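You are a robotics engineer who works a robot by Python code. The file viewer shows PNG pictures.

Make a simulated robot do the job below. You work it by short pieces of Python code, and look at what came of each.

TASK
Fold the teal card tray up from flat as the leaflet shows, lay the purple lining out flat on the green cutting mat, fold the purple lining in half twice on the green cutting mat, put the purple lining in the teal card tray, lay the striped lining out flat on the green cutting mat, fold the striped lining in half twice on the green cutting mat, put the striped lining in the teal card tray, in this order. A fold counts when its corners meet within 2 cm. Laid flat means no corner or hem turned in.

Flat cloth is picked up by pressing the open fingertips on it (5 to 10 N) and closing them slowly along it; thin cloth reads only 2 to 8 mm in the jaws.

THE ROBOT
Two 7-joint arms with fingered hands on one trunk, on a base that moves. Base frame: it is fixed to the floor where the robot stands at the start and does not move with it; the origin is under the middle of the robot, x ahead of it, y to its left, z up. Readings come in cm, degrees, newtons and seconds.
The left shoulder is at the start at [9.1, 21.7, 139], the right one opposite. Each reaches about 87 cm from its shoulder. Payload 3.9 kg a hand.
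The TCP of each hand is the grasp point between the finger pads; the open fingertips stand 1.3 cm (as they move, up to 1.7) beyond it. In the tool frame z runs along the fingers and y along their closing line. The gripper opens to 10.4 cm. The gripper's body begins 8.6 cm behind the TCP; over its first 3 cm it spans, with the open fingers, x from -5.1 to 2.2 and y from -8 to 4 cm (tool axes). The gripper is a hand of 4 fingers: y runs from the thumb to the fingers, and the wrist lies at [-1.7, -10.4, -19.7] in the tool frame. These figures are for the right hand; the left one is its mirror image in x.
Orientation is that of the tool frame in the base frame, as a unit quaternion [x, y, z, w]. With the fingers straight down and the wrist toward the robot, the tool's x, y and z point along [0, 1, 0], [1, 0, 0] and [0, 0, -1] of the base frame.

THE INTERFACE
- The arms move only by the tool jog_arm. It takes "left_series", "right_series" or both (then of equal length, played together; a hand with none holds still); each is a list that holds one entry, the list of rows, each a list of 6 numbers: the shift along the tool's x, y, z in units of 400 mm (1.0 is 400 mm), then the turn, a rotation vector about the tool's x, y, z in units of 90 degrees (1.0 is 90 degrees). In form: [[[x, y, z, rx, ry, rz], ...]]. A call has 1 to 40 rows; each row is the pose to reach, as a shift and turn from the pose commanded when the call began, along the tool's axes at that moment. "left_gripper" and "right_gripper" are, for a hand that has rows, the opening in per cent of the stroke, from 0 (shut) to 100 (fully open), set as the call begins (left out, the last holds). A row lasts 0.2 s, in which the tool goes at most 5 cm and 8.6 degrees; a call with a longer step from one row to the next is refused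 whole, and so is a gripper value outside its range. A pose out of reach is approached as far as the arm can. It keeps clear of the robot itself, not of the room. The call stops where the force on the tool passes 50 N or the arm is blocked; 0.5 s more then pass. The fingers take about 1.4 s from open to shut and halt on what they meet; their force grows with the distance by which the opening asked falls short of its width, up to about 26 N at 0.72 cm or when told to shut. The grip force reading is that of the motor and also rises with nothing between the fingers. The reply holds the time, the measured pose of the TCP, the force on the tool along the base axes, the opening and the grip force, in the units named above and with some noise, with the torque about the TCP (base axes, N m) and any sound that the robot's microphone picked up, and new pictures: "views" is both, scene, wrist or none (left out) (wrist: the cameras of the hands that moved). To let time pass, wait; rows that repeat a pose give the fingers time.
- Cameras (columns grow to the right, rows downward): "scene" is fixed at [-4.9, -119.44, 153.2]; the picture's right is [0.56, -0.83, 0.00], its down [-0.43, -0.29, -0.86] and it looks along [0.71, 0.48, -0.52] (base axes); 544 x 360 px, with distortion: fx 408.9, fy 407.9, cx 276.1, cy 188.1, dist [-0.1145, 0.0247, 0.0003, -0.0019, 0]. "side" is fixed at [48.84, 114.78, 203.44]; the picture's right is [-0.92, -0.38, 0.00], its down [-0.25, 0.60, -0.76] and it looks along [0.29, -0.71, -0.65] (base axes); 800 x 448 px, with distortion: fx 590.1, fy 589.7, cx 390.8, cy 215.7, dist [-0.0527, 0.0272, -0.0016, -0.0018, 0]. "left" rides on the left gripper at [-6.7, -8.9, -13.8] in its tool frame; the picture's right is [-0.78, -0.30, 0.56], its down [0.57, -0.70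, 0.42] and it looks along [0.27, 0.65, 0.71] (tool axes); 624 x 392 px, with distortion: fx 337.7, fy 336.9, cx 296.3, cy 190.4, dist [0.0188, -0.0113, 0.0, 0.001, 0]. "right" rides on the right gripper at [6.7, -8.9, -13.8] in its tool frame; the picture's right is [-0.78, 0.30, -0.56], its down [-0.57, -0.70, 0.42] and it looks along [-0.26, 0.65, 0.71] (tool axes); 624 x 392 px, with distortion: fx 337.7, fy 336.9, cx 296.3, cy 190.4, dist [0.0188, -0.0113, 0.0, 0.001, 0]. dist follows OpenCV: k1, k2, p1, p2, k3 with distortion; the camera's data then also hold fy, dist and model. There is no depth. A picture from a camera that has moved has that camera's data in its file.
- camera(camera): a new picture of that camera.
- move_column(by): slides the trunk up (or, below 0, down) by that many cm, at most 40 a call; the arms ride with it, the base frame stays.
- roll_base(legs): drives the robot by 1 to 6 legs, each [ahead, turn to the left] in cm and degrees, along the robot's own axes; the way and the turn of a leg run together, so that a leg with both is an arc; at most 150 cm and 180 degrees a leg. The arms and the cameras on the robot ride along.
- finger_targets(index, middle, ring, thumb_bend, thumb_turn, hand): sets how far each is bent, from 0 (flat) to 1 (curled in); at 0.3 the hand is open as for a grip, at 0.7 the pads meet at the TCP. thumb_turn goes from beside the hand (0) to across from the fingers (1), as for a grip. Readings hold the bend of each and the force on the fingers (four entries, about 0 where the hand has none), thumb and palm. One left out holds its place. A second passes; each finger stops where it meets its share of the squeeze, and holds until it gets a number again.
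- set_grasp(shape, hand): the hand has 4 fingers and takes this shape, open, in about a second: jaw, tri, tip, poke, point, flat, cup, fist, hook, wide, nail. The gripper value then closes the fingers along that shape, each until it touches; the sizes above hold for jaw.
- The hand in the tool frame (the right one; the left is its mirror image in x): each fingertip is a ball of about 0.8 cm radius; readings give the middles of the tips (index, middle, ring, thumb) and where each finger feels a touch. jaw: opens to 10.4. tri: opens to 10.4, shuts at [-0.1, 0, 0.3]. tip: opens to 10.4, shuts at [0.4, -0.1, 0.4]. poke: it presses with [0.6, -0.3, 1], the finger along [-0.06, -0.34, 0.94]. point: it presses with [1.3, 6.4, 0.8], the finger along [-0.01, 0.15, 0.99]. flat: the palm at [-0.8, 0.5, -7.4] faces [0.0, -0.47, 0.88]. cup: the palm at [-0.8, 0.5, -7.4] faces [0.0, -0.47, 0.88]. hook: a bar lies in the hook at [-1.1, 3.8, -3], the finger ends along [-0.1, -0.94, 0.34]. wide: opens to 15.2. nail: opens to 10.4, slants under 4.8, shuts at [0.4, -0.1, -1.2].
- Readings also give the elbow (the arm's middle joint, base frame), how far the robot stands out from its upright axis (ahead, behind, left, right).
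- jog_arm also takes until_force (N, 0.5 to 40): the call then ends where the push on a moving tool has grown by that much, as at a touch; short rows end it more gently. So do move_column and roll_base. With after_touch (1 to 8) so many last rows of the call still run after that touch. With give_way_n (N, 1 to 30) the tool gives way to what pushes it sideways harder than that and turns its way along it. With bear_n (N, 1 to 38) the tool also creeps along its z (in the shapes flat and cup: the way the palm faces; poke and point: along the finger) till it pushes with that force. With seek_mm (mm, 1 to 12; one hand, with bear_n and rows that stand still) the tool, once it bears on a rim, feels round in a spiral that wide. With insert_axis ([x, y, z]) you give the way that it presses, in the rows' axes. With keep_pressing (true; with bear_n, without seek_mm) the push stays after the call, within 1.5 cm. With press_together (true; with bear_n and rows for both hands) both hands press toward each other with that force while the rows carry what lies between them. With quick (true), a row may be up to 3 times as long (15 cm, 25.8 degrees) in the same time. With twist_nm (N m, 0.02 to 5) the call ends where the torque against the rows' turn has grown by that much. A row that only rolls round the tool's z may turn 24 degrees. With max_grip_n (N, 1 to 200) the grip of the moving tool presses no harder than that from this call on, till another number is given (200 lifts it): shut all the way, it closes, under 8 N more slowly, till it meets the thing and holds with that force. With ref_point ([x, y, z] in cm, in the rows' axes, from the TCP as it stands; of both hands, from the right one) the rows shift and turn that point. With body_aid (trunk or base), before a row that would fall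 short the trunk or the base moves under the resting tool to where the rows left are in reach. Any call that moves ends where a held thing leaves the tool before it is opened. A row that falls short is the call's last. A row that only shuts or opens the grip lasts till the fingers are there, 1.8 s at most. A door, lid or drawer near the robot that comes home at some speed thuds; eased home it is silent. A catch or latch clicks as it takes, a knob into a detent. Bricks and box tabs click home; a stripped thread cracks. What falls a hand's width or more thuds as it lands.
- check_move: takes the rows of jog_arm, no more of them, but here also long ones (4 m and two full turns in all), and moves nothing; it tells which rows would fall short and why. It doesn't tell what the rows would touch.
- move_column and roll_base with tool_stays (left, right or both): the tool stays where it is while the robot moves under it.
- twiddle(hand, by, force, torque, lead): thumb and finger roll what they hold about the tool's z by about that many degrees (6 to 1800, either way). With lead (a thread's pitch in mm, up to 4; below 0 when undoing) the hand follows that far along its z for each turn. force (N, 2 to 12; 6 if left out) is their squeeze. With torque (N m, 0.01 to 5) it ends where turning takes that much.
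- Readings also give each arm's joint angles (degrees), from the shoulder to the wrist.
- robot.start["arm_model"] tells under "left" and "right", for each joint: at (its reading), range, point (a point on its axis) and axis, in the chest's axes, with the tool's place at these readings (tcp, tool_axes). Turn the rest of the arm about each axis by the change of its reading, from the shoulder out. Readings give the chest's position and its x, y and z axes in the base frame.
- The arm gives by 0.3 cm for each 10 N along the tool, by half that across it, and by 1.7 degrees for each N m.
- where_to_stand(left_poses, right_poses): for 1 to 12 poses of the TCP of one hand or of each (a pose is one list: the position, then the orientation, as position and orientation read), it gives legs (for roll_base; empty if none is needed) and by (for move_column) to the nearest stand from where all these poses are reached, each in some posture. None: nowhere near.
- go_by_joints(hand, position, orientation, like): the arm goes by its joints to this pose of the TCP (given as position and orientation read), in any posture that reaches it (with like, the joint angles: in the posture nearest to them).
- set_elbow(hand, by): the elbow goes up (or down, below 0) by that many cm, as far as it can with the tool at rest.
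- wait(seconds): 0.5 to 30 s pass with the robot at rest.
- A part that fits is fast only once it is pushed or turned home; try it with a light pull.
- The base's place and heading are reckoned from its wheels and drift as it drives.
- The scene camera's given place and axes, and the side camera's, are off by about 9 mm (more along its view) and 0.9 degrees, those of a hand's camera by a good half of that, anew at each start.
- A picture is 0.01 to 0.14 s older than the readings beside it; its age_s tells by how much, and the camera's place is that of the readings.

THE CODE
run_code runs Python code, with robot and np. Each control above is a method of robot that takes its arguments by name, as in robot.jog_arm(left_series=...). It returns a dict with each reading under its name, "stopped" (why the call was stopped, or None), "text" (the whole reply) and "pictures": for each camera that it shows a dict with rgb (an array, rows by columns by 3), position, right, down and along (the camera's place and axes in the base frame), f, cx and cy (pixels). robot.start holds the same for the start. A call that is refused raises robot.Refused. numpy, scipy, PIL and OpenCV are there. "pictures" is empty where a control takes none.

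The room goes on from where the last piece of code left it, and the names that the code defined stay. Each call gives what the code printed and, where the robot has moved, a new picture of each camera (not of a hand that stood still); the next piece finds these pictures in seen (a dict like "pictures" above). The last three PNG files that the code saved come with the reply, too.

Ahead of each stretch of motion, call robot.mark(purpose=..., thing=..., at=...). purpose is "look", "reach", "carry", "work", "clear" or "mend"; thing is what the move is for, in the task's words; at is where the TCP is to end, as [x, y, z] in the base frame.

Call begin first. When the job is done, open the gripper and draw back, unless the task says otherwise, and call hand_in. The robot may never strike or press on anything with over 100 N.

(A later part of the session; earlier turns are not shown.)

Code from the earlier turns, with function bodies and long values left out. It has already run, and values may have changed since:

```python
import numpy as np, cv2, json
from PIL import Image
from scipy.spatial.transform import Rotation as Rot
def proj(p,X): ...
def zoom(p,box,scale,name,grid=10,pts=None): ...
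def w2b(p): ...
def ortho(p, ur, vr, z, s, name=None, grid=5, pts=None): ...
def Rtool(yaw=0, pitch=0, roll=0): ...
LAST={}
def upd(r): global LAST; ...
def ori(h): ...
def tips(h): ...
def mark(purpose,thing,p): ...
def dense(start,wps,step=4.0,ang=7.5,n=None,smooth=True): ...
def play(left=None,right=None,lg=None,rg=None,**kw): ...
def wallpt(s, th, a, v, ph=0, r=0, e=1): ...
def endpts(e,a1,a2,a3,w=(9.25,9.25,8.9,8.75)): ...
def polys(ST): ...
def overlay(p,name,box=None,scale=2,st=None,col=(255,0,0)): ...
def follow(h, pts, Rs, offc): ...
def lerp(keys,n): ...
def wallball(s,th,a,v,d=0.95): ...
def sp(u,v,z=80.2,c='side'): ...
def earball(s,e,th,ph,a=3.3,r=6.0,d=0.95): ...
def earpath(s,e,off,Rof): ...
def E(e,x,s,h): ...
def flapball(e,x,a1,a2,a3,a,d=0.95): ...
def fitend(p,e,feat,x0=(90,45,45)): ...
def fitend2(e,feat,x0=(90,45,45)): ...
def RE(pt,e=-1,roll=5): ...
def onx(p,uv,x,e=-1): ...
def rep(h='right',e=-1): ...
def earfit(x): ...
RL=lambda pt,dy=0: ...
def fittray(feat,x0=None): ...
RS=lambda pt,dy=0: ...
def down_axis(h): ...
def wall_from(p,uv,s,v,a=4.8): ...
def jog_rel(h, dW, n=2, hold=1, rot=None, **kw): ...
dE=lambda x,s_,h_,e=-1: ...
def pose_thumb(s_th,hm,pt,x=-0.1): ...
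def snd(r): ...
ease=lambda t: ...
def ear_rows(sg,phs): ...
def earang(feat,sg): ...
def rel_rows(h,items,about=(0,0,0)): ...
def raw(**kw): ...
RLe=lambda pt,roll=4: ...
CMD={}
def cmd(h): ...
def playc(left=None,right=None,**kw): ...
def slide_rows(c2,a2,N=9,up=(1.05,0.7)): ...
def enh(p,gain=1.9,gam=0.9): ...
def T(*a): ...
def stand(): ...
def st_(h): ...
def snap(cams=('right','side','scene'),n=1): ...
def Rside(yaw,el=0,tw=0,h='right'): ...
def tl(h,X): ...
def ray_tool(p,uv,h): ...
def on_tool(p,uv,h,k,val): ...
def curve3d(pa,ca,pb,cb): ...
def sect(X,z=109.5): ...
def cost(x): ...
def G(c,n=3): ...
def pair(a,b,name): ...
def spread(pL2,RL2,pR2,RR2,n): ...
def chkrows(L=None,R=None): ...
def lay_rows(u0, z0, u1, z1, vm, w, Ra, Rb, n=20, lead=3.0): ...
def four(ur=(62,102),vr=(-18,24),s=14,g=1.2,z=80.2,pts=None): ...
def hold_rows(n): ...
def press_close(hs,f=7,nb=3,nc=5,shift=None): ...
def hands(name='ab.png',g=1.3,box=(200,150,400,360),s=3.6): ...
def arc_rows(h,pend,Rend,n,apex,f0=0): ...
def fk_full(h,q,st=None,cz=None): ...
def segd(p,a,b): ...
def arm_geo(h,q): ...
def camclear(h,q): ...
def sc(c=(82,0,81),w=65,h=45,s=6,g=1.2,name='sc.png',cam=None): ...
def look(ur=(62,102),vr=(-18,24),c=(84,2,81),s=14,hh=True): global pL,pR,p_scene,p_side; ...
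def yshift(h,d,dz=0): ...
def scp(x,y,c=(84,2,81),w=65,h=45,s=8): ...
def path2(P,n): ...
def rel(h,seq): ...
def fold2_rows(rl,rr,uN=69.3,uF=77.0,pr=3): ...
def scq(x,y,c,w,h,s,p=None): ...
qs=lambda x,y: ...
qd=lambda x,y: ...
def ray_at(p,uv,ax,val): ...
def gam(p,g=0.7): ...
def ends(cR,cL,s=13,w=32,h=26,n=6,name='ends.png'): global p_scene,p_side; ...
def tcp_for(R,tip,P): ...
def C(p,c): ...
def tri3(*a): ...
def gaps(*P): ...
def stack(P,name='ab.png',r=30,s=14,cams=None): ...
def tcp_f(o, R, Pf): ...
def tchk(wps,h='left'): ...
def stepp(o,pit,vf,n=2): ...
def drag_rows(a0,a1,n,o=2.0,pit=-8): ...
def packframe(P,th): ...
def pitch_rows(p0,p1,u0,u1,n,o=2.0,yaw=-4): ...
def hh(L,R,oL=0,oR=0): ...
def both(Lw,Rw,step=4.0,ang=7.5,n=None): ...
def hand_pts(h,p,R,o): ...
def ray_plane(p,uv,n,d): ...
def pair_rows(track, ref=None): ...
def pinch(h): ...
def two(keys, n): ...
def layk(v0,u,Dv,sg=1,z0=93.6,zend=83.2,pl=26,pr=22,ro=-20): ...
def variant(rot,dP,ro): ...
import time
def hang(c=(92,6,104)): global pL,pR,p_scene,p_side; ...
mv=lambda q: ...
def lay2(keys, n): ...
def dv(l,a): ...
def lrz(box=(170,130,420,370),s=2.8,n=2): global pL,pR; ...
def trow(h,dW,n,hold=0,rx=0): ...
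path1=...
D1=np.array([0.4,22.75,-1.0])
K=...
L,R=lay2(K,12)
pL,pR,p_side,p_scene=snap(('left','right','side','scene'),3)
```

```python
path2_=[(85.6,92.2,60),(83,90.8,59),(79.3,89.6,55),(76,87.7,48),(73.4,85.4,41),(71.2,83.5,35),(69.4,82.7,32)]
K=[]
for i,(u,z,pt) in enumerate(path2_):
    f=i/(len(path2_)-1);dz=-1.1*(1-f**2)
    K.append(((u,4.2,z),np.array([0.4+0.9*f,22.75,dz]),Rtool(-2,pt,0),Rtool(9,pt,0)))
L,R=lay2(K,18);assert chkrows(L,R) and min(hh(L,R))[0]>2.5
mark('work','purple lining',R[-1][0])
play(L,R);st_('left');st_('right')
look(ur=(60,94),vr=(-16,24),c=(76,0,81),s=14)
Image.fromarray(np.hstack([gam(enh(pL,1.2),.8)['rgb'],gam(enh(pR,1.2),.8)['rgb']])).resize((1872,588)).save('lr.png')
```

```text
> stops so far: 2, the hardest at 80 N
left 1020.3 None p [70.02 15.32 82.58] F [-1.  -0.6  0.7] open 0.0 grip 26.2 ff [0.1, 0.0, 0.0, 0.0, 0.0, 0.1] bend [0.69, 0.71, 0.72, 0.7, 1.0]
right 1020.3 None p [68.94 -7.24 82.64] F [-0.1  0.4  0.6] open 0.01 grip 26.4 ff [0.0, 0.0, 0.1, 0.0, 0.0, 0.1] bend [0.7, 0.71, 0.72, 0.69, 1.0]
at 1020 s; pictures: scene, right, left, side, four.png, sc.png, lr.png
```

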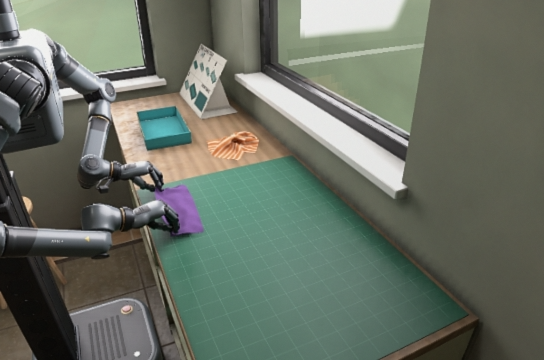

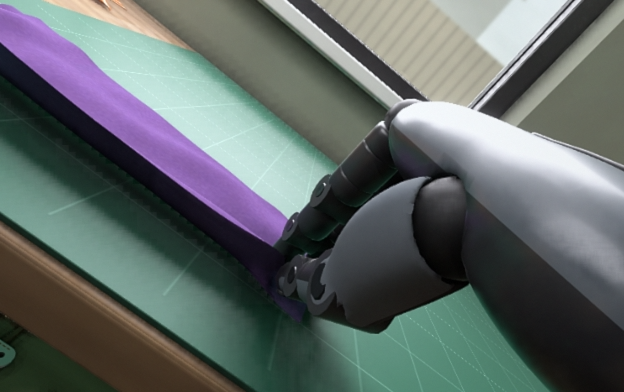

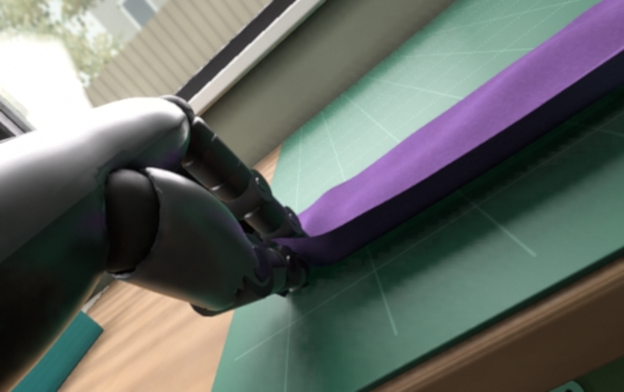

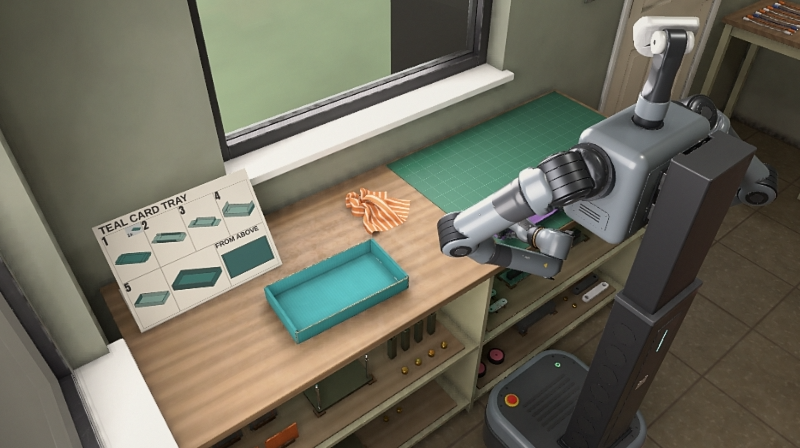

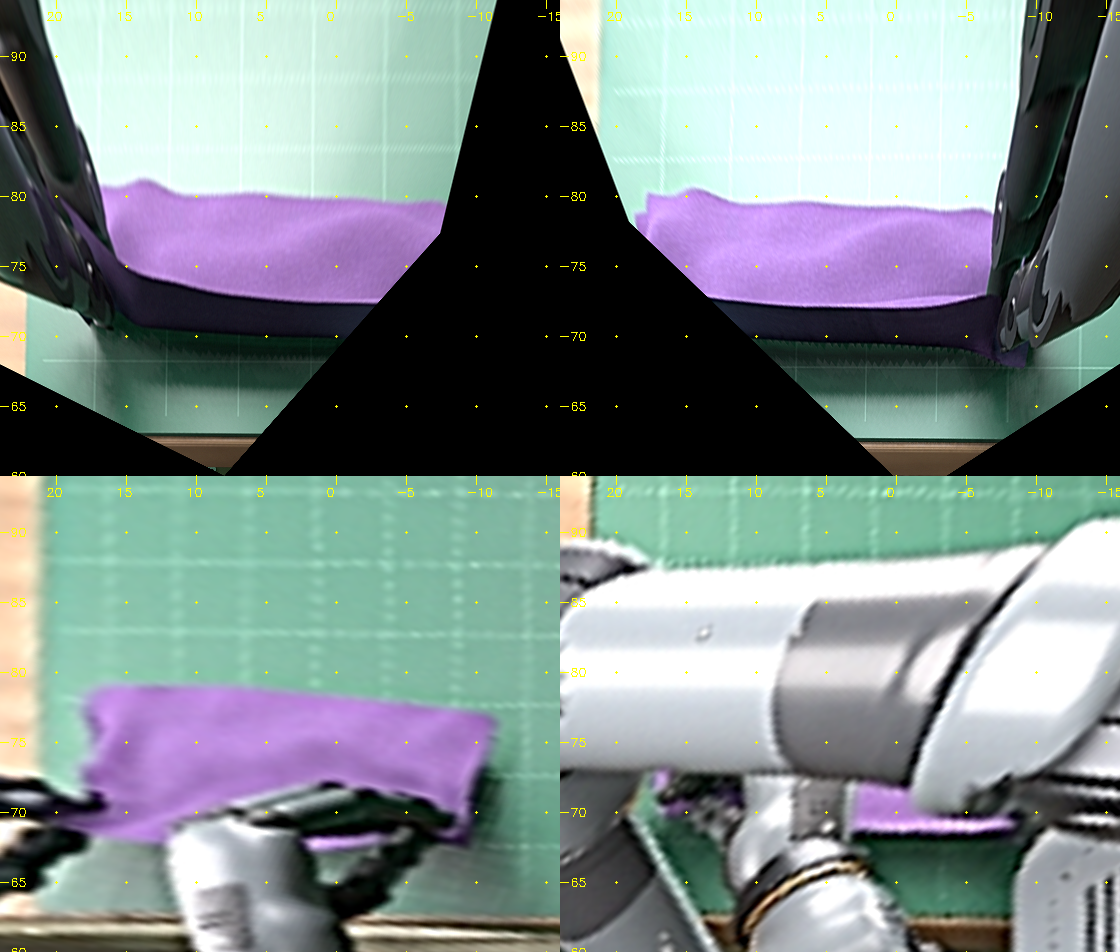

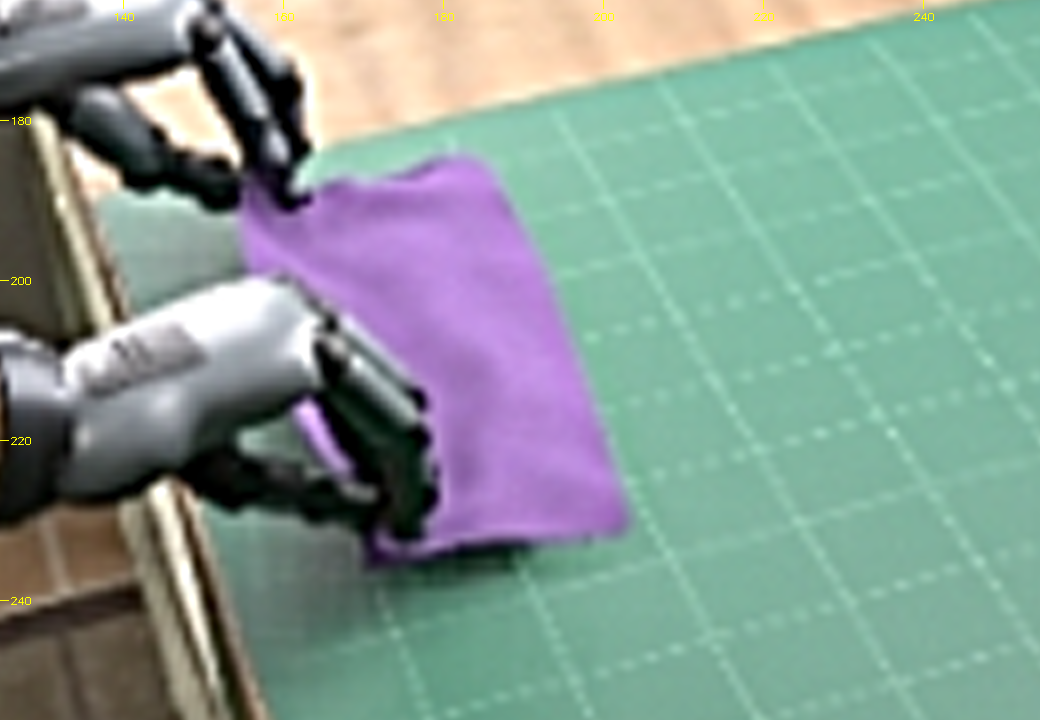

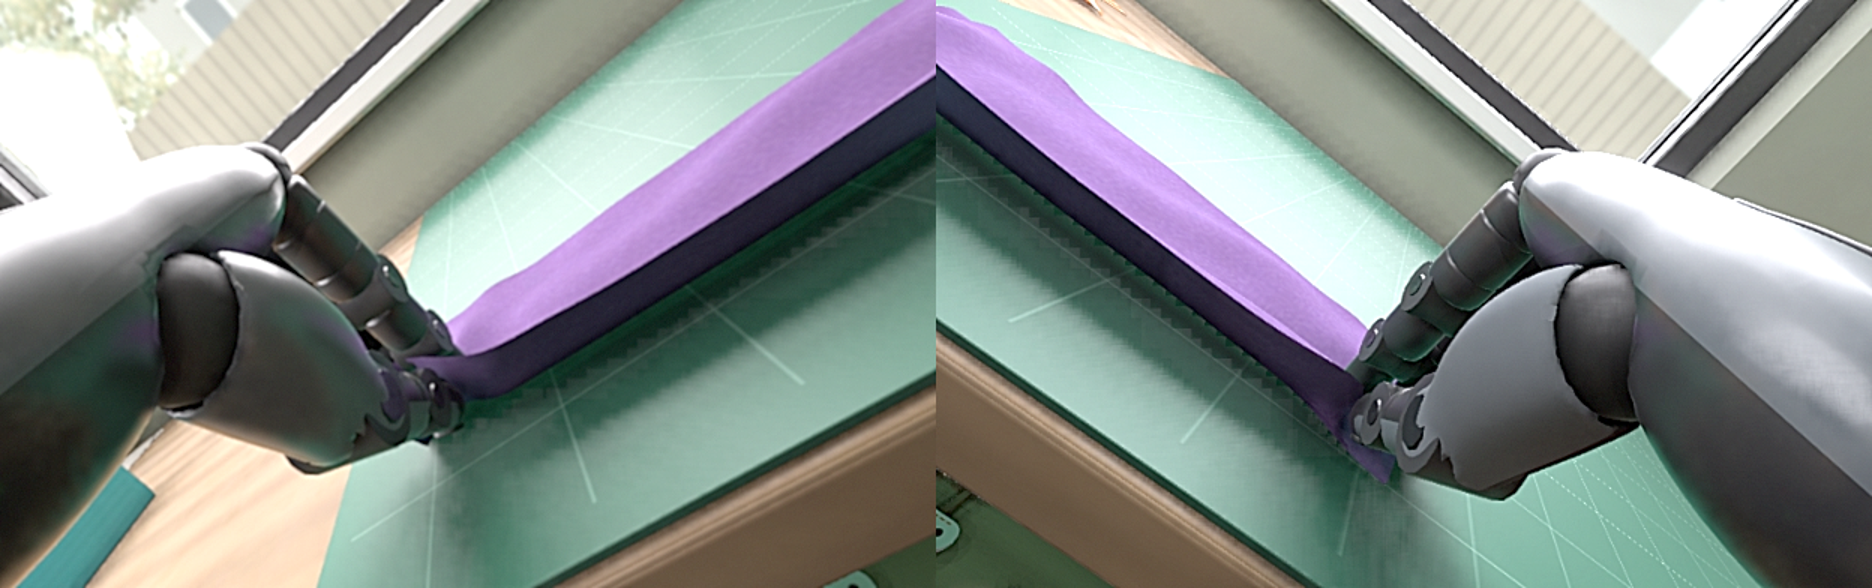

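```python
(a,Ra),(b,Rb)=cmd('left'),cmd('right')
mark('clear','purple lining',(74,-17,88))
play([(a,Ra)]*2,[(b,Rb)]*2,24,24)
Lw=[(a+[-2.8,0.3,0.1],Ra),(a+[-3.5,2,4],Rtool(-15,25,0)),((76,25,88),Rtool(-85,12,3))]
Rw=[(b+[-2.8,-0.3,0.1],Rb),(b+[-3.5,-2,4],Rtool(20,25,0)),((74,-17,88),Rtool(85,12,-3))]
L,R=both(Lw,Rw,2.5,7);print(len(L),min(hh(L,R,2.6,2.6)),chkrows(L,R))
```

```text
> stops so far: 2, the hardest at 80 N
right hand would fall short: row 8, 9, 10, 11, 12, 13, 14 (row 8: joint 3, 7 at its end (1 is at the shoulder); short by 0.4 cm and 2.0 degrees; another posture of the arm reaches the last pose; with body_aid the robot looks for a place from which the rows are in reach)
left fingertips at the last pose, as now bent (base frame): [[76.7, -17.9, 88.0], [78.5, -18.7, 88.1], [80.3, -19.5, 88.7], [79.2, -14.6, 87.3]]
right fingertips at the last pose, as now bent (base frame): [[56.0, -49.5, 88.0], [57.7, -50.6, 88.1], [59.2, -51.9, 88.6], [54.5, -53.3, 87.3]]
14 (6.4, 39, 38) False
at 1022 s; pictures: scene, right, left, side
```

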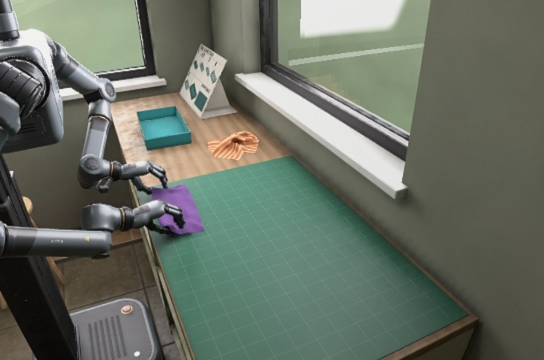

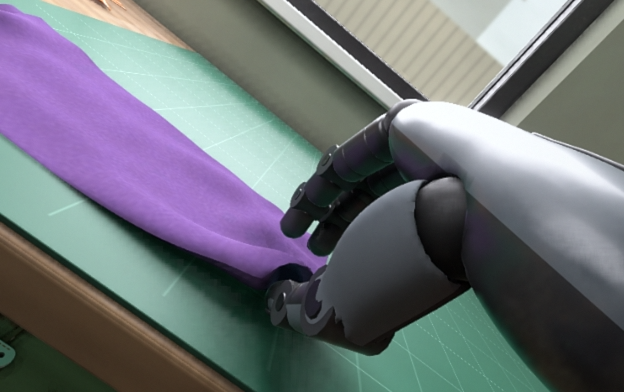

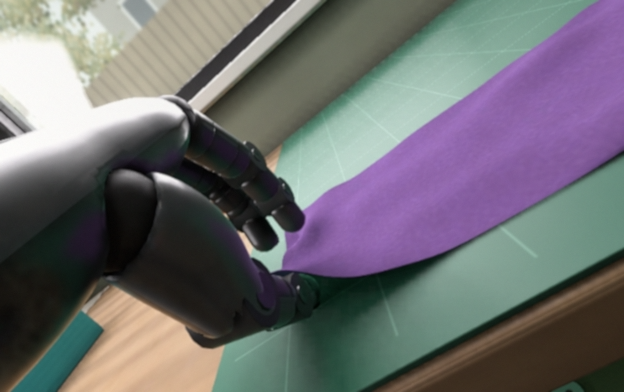

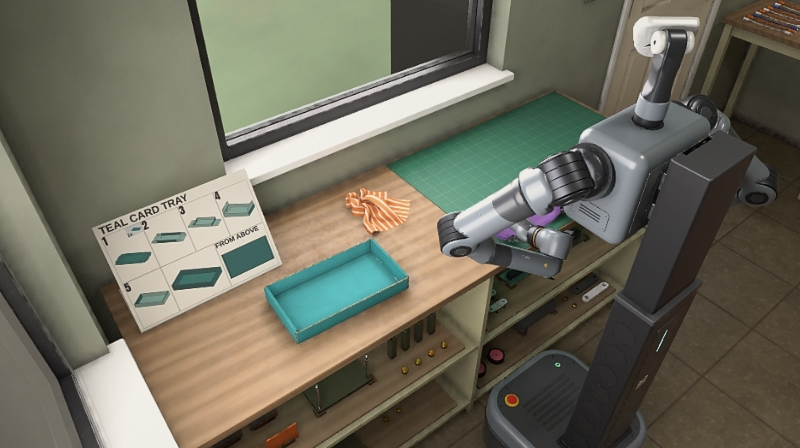

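```python
print(LAST['right_joint angles'])
Rw=[(b+[-2.8,-0.3,0.1],Rb),(b+[-3.5,-2,4],Rtool(12,25,0)),((67,-16,96),Rtool(20,15,0))]
L,R=both(Lw,Rw,2.5,7);assert chkrows(L,R) and min(hh(L,R,2.6,2.6))[0]>2.5
play(L,R);st_('right');print(LAST['right_joint angles'])
def qb(RW):
    M=np.array([np.ravel(w2b(c))-np.ravel(w2b([0,0,0])) for c in RW.as_matrix().T]).T
    return Rot.from_matrix(M).as_quat().tolist()
print(qb(ori('right')),LAST['right_orientation'])
```

```text
[-43.3, 38.8, -20.7, 113.1, -113.8, -14.9, 137.2]
  > stops so far: 2, the hardest at 80 N
right 1025.9 None p [ 67.01 -15.93  96.05] F [-0.1  0.4 -0.2] open 2.6 grip 0.0 ff [0.0, 0.1, 0.0, 0.0, 0.0, 0.0] bend [0.61, 0.6, 0.61, 0.6, 1.0]
[-55.1, 37.6, 20.7, 135.5, -105.5, 37.4, 143.1]
[0.7588023577253667, 0.6378338659140764, 0.0859776057501733, 0.09997396017462014] [0.759, 0.638, 0.086, 0.1]
at 1026 s; pictures: scene, right, left, side
```

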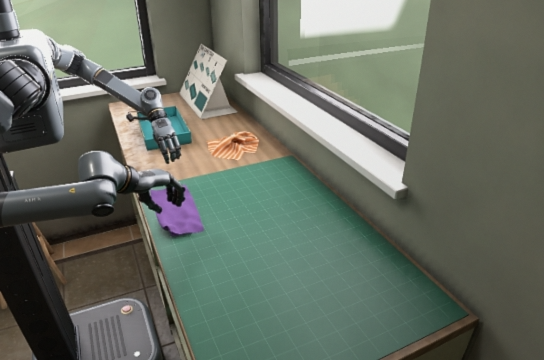

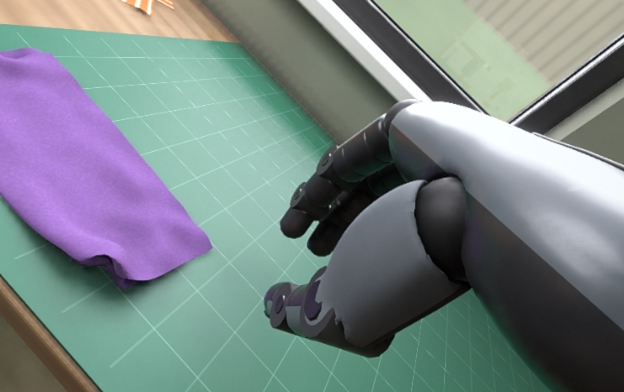

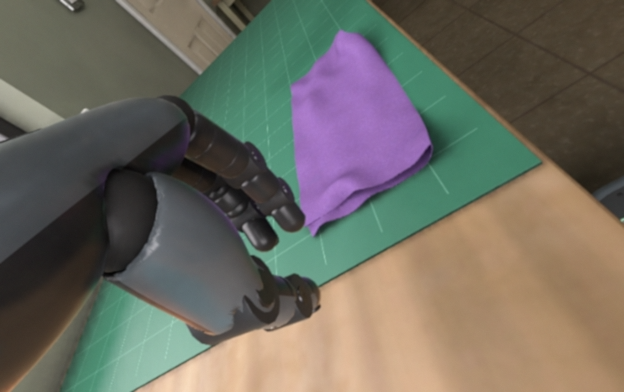

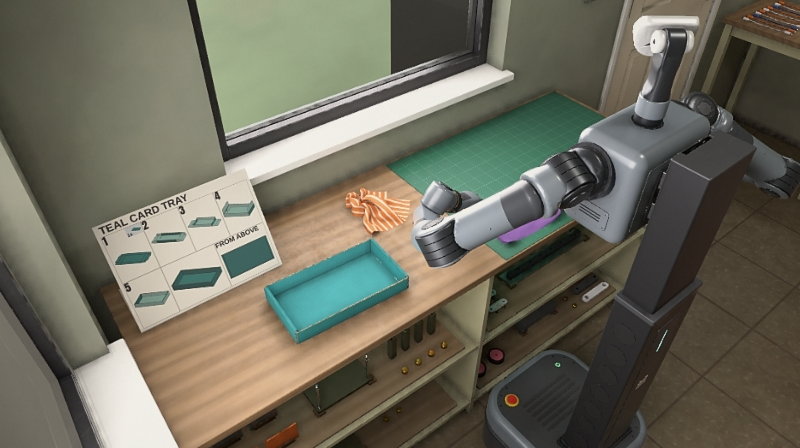

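```python
mark('reach','purple lining',(74,-19,92))
r=upd(robot.go_by_joints(hand='right',position=np.ravel(w2b([74,-19,92])).tolist(),orientation=qb(Rtool(85,18,-3)),like=[10,40,-20,95,20,-70,-30]))
CMD['right']=None
print(r['stopped'],LAST['right_joint angles']);st_('right')
look(ur=(60,90),vr=(-16,24),c=(76,0,81),s=14)
Image.fromarray(np.hstack([gam(enh(pL,1.2),.8)['rgb'],gam(enh(pR,1.2),.8)['rgb']])).resize((1872,588)).save('lr.png')
```

```text
None [-9.1, 32.2, 18.2, 111.3, 91.8, -99.3, -76.9]
right 1030.7 None p [ 74.03 -19.02  92.06] F [-0.1  1.  -0.5] open 2.6 grip 0.1 ff [0.1, 0.0, 0.1, 0.1, 0.1, 0.0] bend [0.61, 0.6, 0.61, 0.6, 1.0]
at 1031 s; pictures: scene, right, side, four.png, sc.png, lr.png
```

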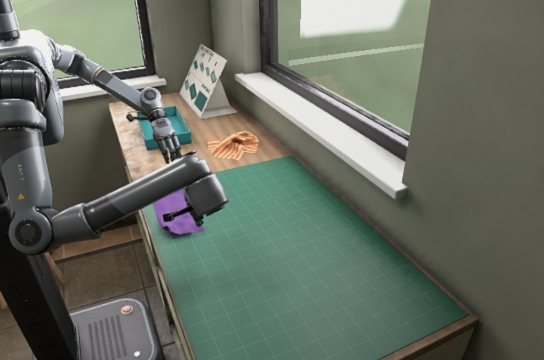

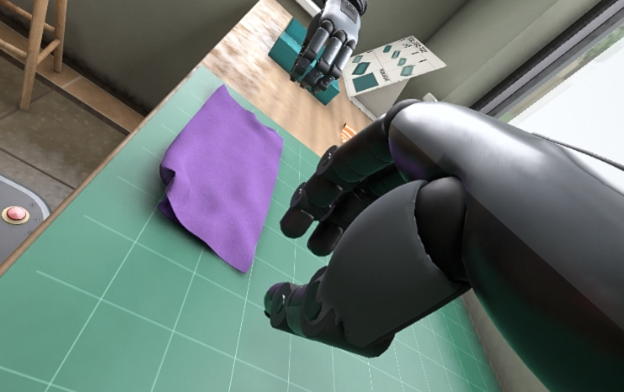

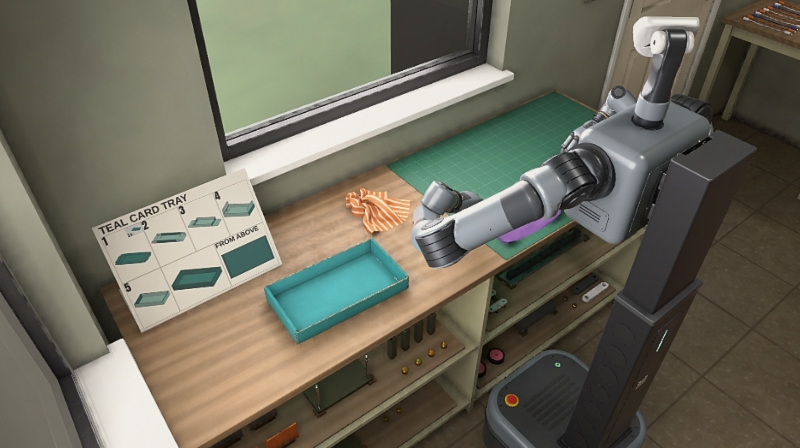

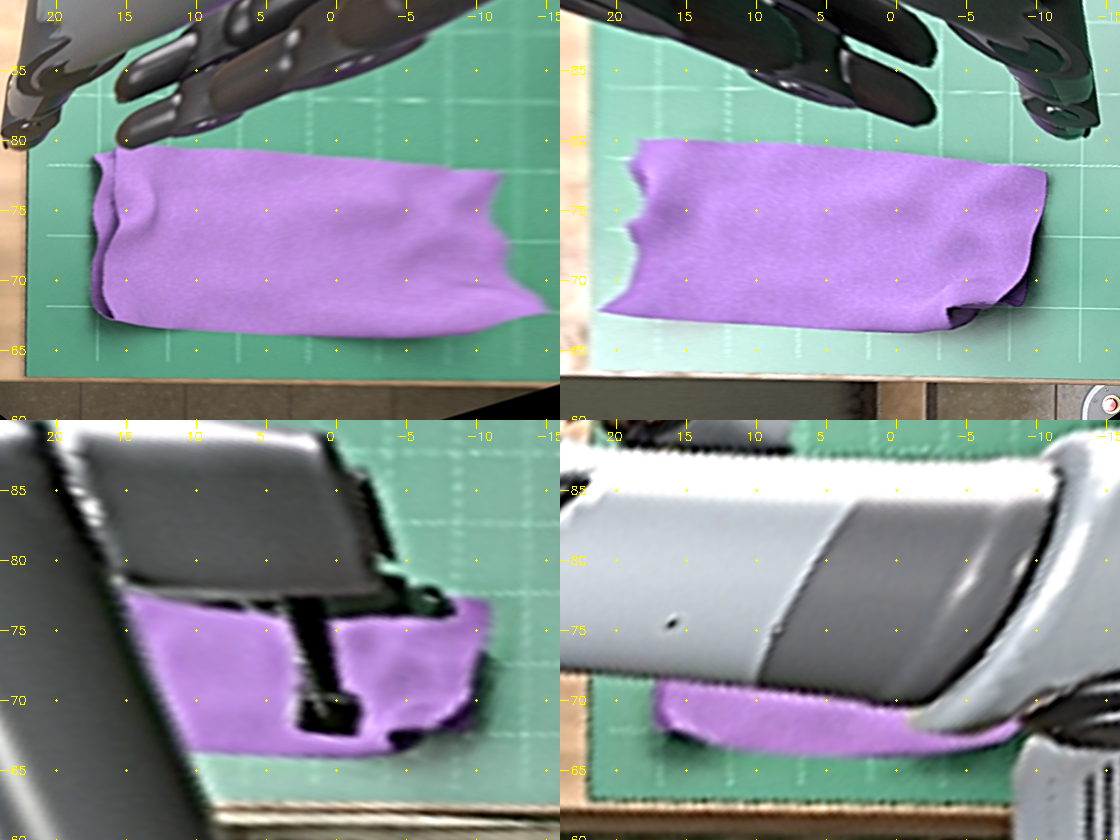

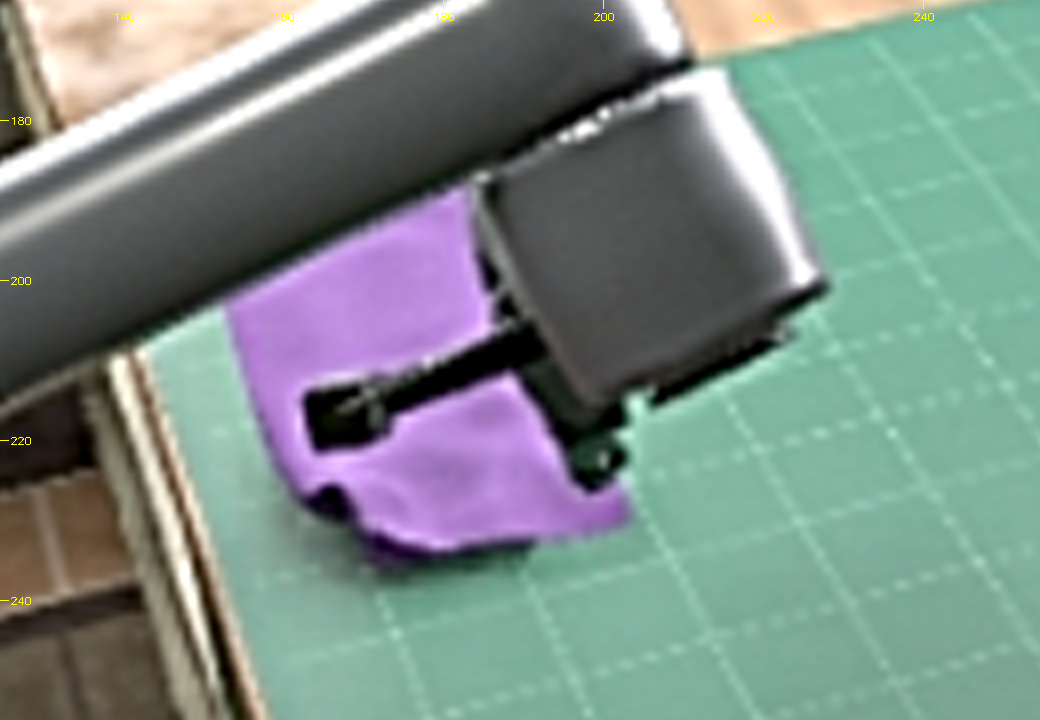

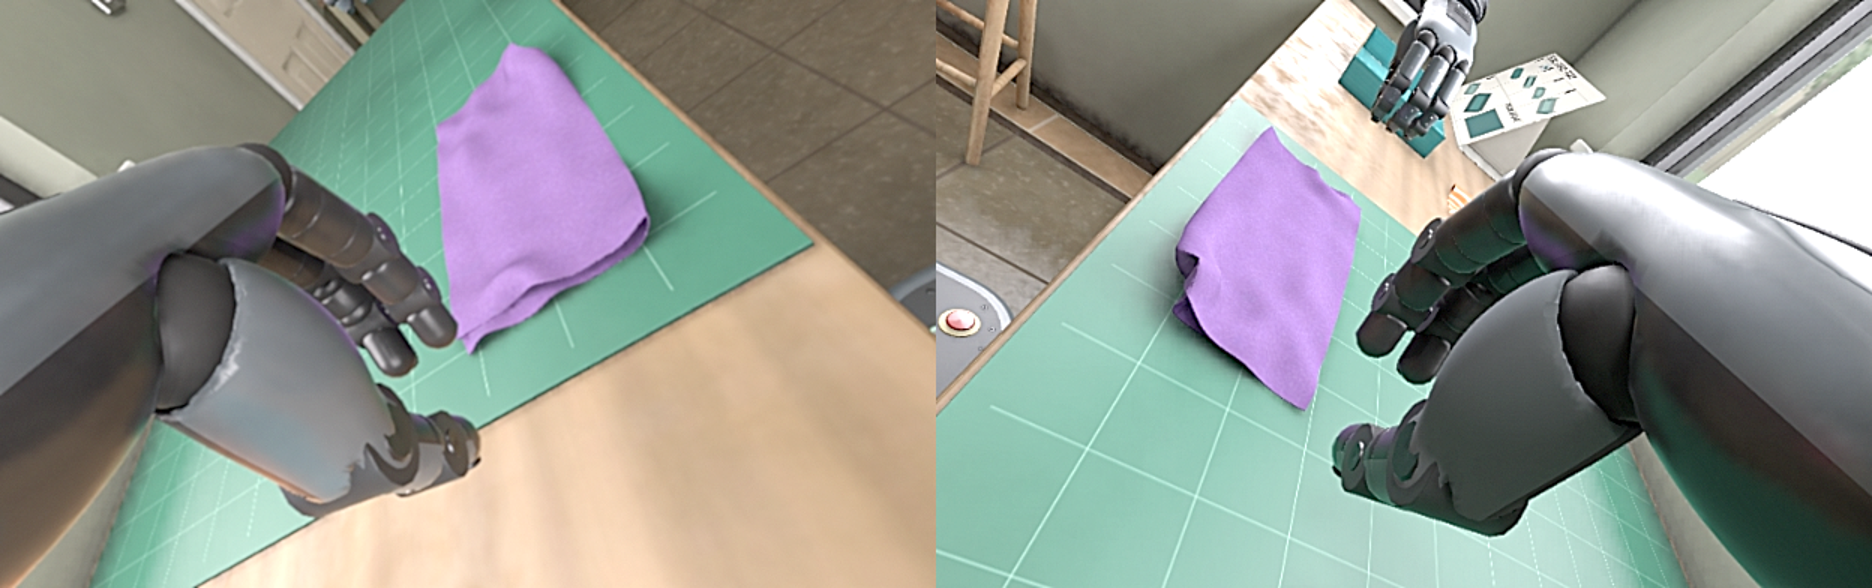

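```python
pR=G('right',10);pL=G('left',6)
zoom(gam(enh(pR,1.6),0.65),(145,150,275,285),7.5,'a.png',10)
zoom(gam(enh(pL,1.4),0.75),(285,130,445,245),6.5,'b.png',10)
```

```text
at 1031 s; pictures: a.png, b.png
```

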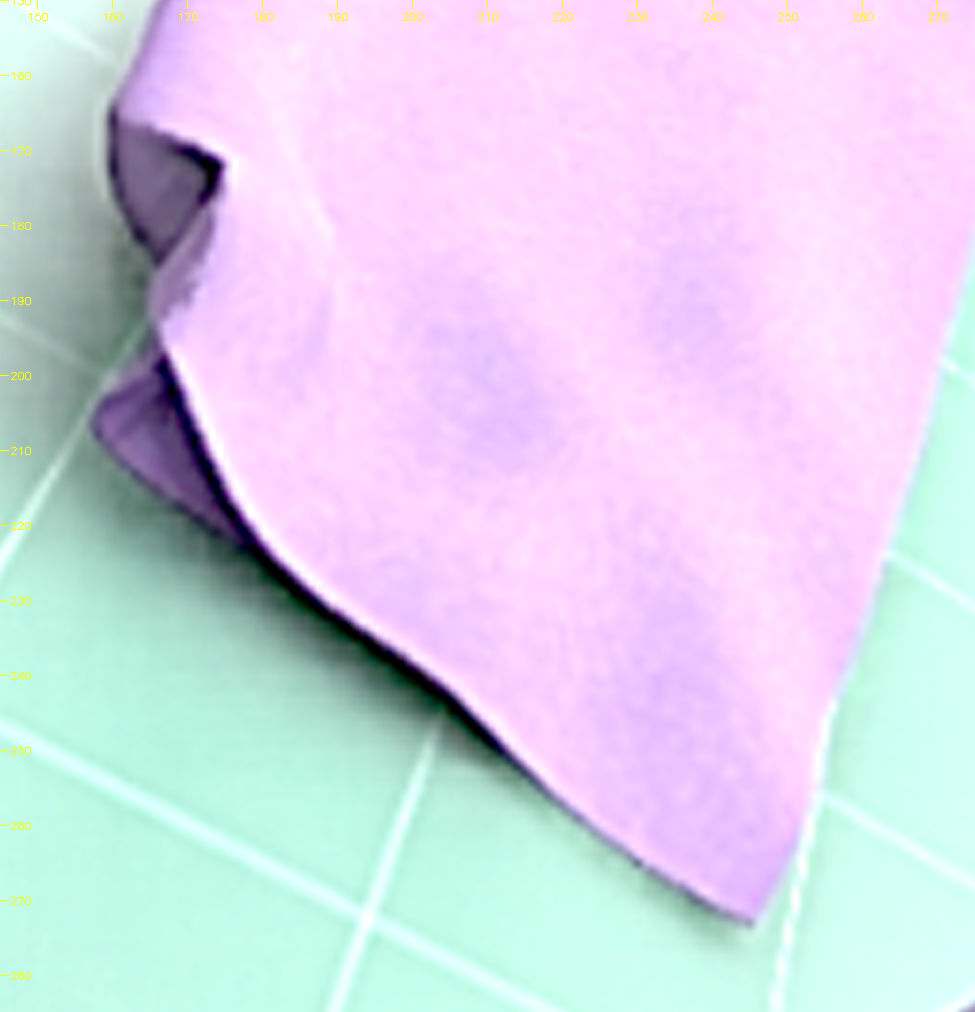

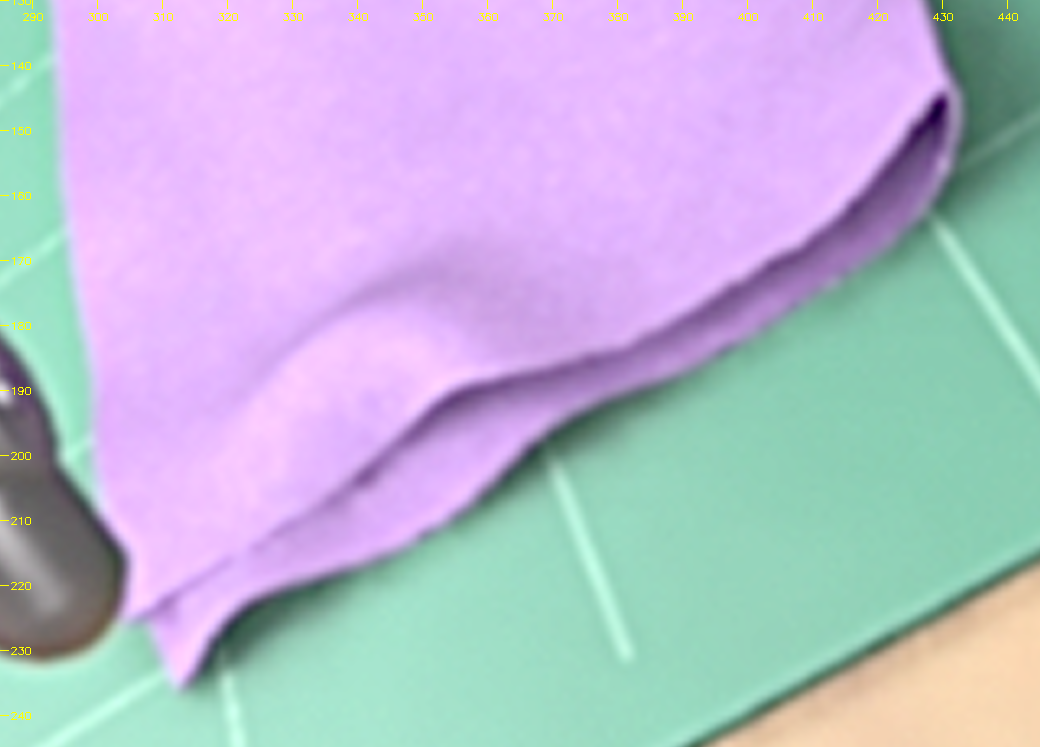

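```python
print(ray_at(pR,(158,207),2,80.5),ray_at(pR,(178,223),2,80.4),ray_at(pR,(245,273),2,80.4),T((pR,(166,193)),(pL,(341,30))))
mark('look','purple lining',(78,-15,85))
R=dense(cmd('right'),[((78,-15,85),Rtool(90,50,0))],2.5,7);assert chkrows(None,R)
play(None,R);st_('right')
pR=G('right',12)
c=np.ravel(proj(pR,w2b([73,-9,81])));print(c)
zoom(gam(enh(pR,1.8),0.55),(c[0]-85,c[1]-75,c[0]+85,c[1]+75),6.5,'a.png',10)
```

```text
[68.2 -9.2 80.5] [70.3 -9.5 80.4] [ 77.6 -10.9  80.4] (array([67.9, -9. , 82.2]), array([[-1.5, -0.8],
       [-0.9,  0.7]]))
  > stops so far: 2, the hardest at 80 N
right 1032.2 None p [ 78.16 -14.99  84.97] F [-0.2  0.3  0. ] open 2.6 grip 0.1 ff [0.0, 0.1, 0.0, 0.0, 0.0, 0.0] bend [0.61, 0.6, 0.61, 0.6, 1.0]
[176.55492356 237.97064249]
at 1032 s; pictures: scene, right, side, a.png
```

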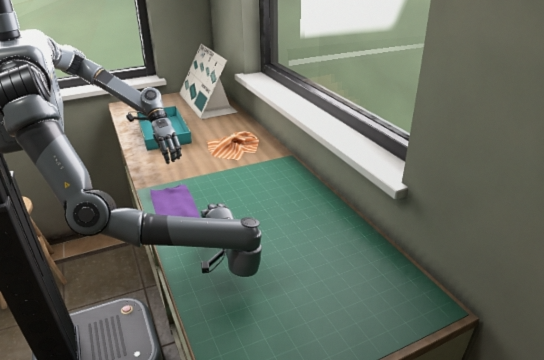

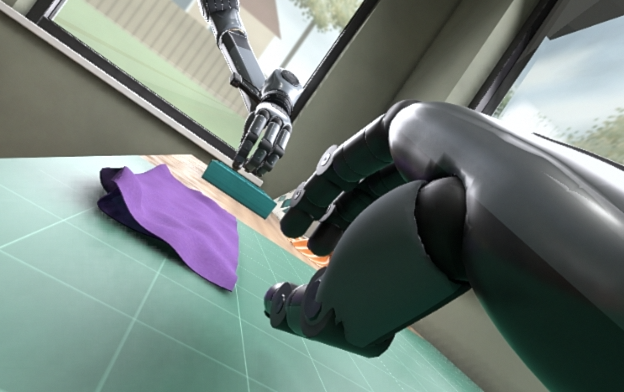

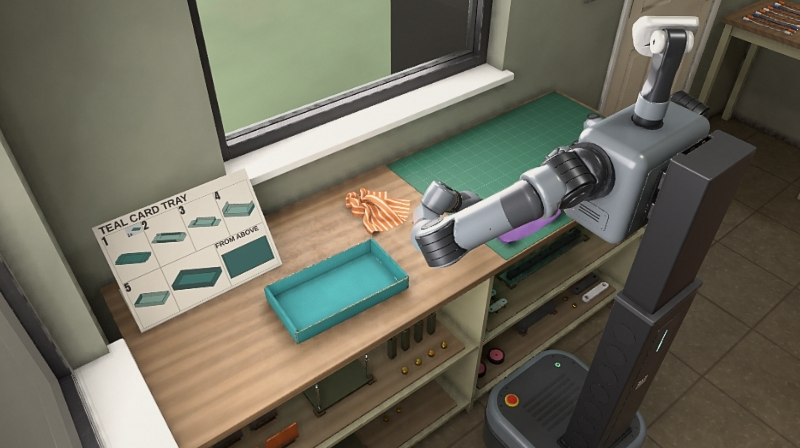

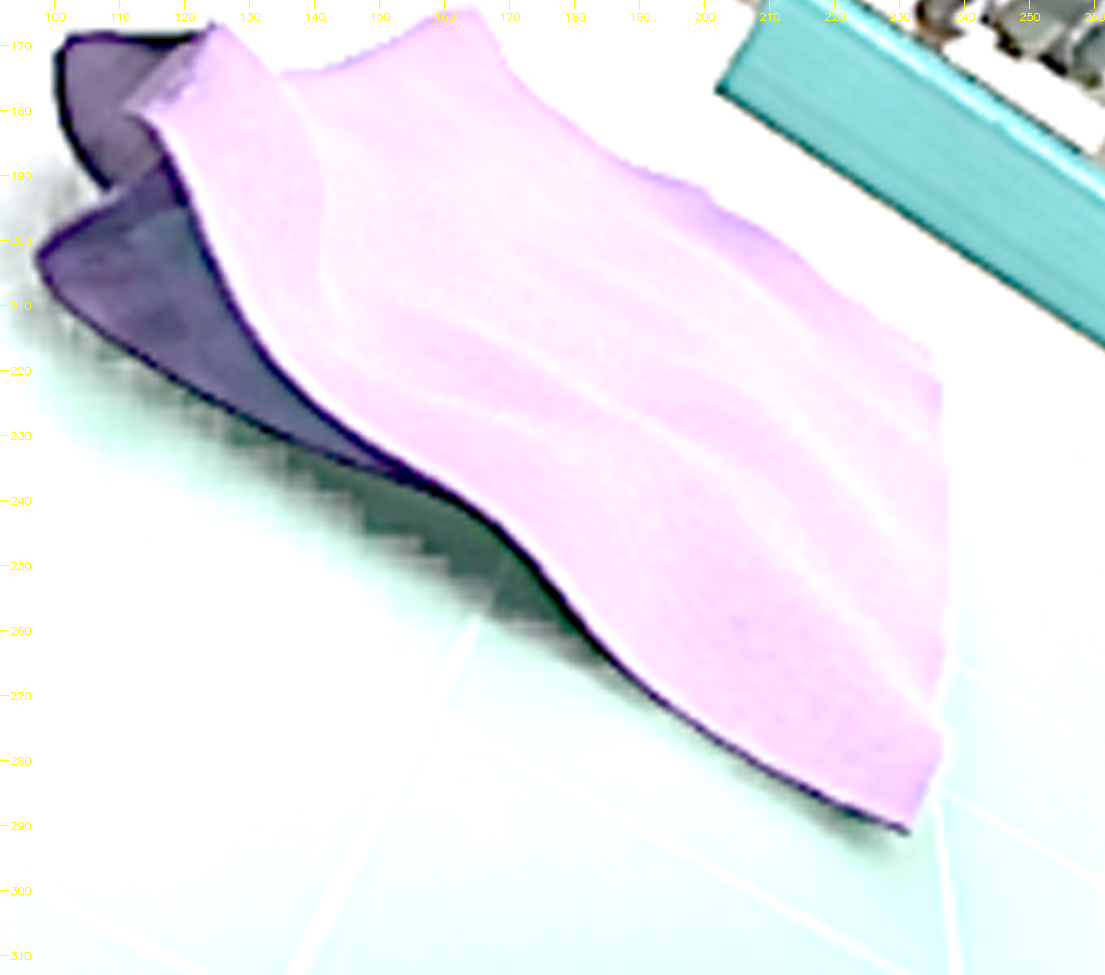

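```python
for uv in [(160,210),(190,228),(215,253),(235,275),(200,207),(236,250)]: print(uv,ray_at(pR,uv,2,81.2),ray_at(pR,uv,2,80.8))
pL,p_scene=snap(('left','scene'),8)
def contrast(im):
    g=im.astype(float).mean(2);m=(im[...,2].astype(int)>im[...,1].astype(int)+25)
    lo,hi=np.percentile(g[m],[4,99]);o=np.clip((g-lo)/(hi-lo),0,1)*255;o=np.dstack([o,o,o]).astype(np.uint8);o[~m]=im[~m]//2;return o
ims=[contrast(ortho(p,(62,84),(-14,8),81,22,None,0)) for p in (pL,pR,p_scene)]
Image.fromarray(np.hstack(ims)).save('a.png')
```

```text
(160, 210) [71.1 -5.7 81.2] [71.1 -3.9 80.8]
(190, 228) [73.6 -5.6 81.2] [73.7 -3.9 80.8]
(215, 253) [75.8 -8.1 81.2] [76.  -6.5 80.8]
(235, 275) [ 77.2 -10.2  81.2] [77.6 -8.7 80.8]
(200, 207) [74.   4.8 81.2] [74.1  7.2 80.8]
(236, 250) [77.8 -3.7 81.2] [78.2 -1.9 80.8]
at 1032 s; pictures: a.png
```

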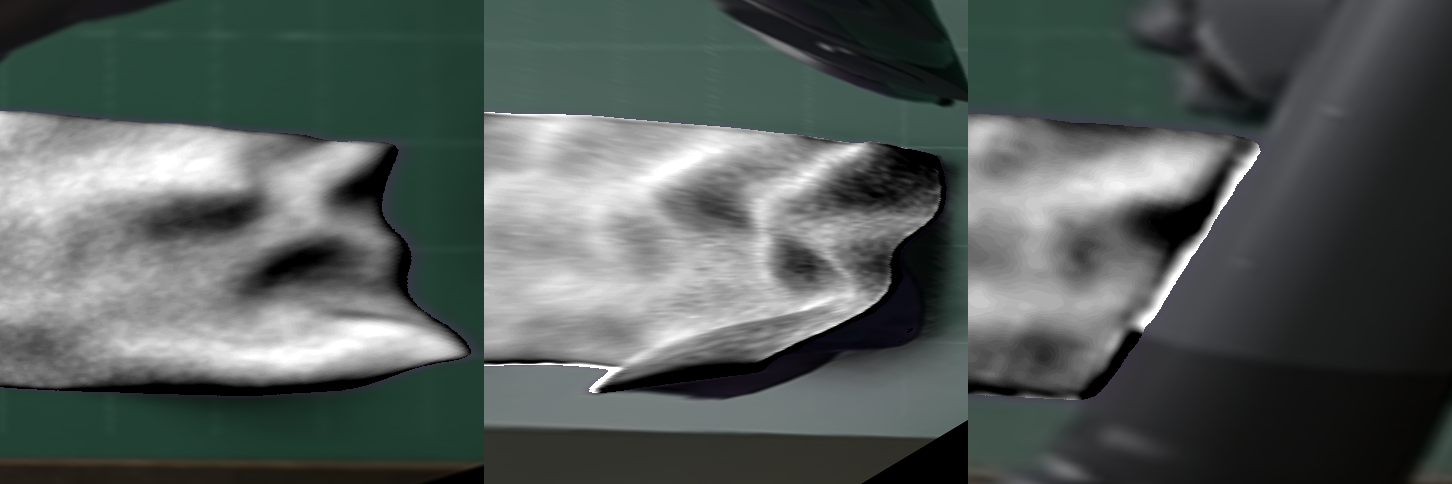

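```python
RLg,RRg=Rtool(-93,0.5,0),Rtool(87,3.0,-15)
PL=np.array([76.5,2.75,82.0]);PR=np.array([68.9,3.2,82.0])
mark('reach','purple lining',PR)
L,R=both([((77,10,88),Rtool(-90,5,0)),(PL+[0,0,3],RLg),(PL+[0,0,0.9],RLg)],[((72,-10,89),Rtool(88,20,-10)),(PR+[0,-1,4],RRg),(PR+[0,0,1.0],RRg)],2.5,7);print(len(L),hh(L,R,5.7,5.7));print(chkrows(L,R))
```

```text
12 [(28.4, 3, 0), (24.9, 3, 0), (21.6, 3, 0), (18.3, 3, 8), (15.1, 3, 17), (10.6, 3, 18), (6.2, 3, 19), (2.3, 3, 18), (0.5, 2, 17), (1.8, 7, 22), (2.4, 29, 19), (2.2, 29, 19)]
True
at 1032 s; pictures: scene, side
```

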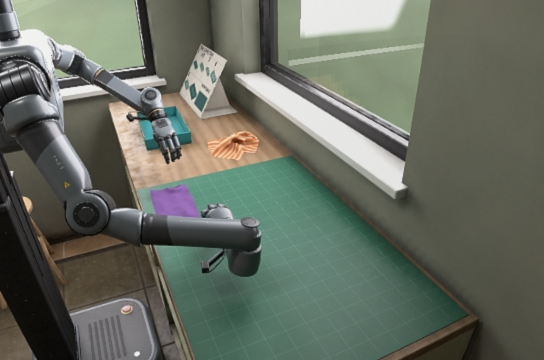

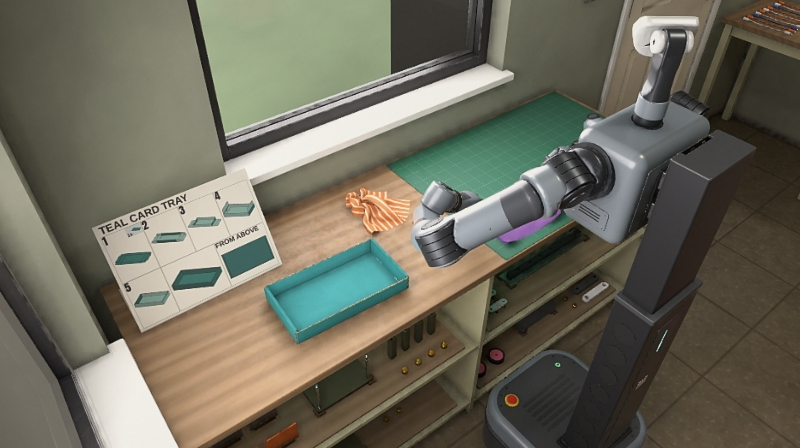

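```python
L,R=both([((78.5,10,88),Rtool(-90,5,0)),(PL+[1,0,4],RLg),(PL+[0,0,0.9],RLg)],[((69.5,-10,89),Rtool(88,20,-12)),(PR+[-1,-0.5,4],RRg),(PR+[0,0,1.0],RRg)],2.5,7);h_=hh(L,R,5.7,5.7);print(h_)
assert chkrows(L,R) and min(h_)[0]>1.9
play(L,R,55,55);st_('left');st_('right');print(np.round(tips('left'),2),np.round(tips('right'),2))
look(ur=(60,90),vr=(-16,24),c=(76,0,81),s=14)
```

```text
[(28.3, 3, 0), (24.9, 3, 0), (21.6, 3, 8), (18.3, 3, 16), (15.3, 3, 17), (11.1, 3, 18), (7.2, 3, 18), (4.0, 3, 18), (3.2, 1, 16), (4.3, 7, 22), (3.7, 29, 19), (2.2, 29, 19)]
  > stops so far: 2, the hardest at 80 N
left 1035.2 None p [76.24  2.83 83.08] F [-0.1  0.1 -0.8] open 5.61 grip 0.0 ff [0.0, 0.0, 0.0, 0.0, 0.0, 0.0] bend [0.48, 0.48, 0.48, 0.5, 1.0]
right 1035.2 None p [68.76  3.19 82.96] F [-0.1 -0.5  0.2] open 5.49 grip 0.0 ff [0.0, 0.1, 0.0, 0.1, 0.0, 0.0] bend [0.49, 0.48, 0.48, 0.49, 1.0]
[[75.07 -0.72 82.67]
 [77.16 -0.83 82.72]
 [79.41 -0.93 83.15]
 [76.51  6.62 82.83]] [[68.05  6.84 82.46]
 [70.12  6.75 82.99]
 [72.14  6.53 83.89]
 [68.62 -0.43 82.61]]
at 1035 s; pictures: scene, right, left, side, four.png, sc.png
```

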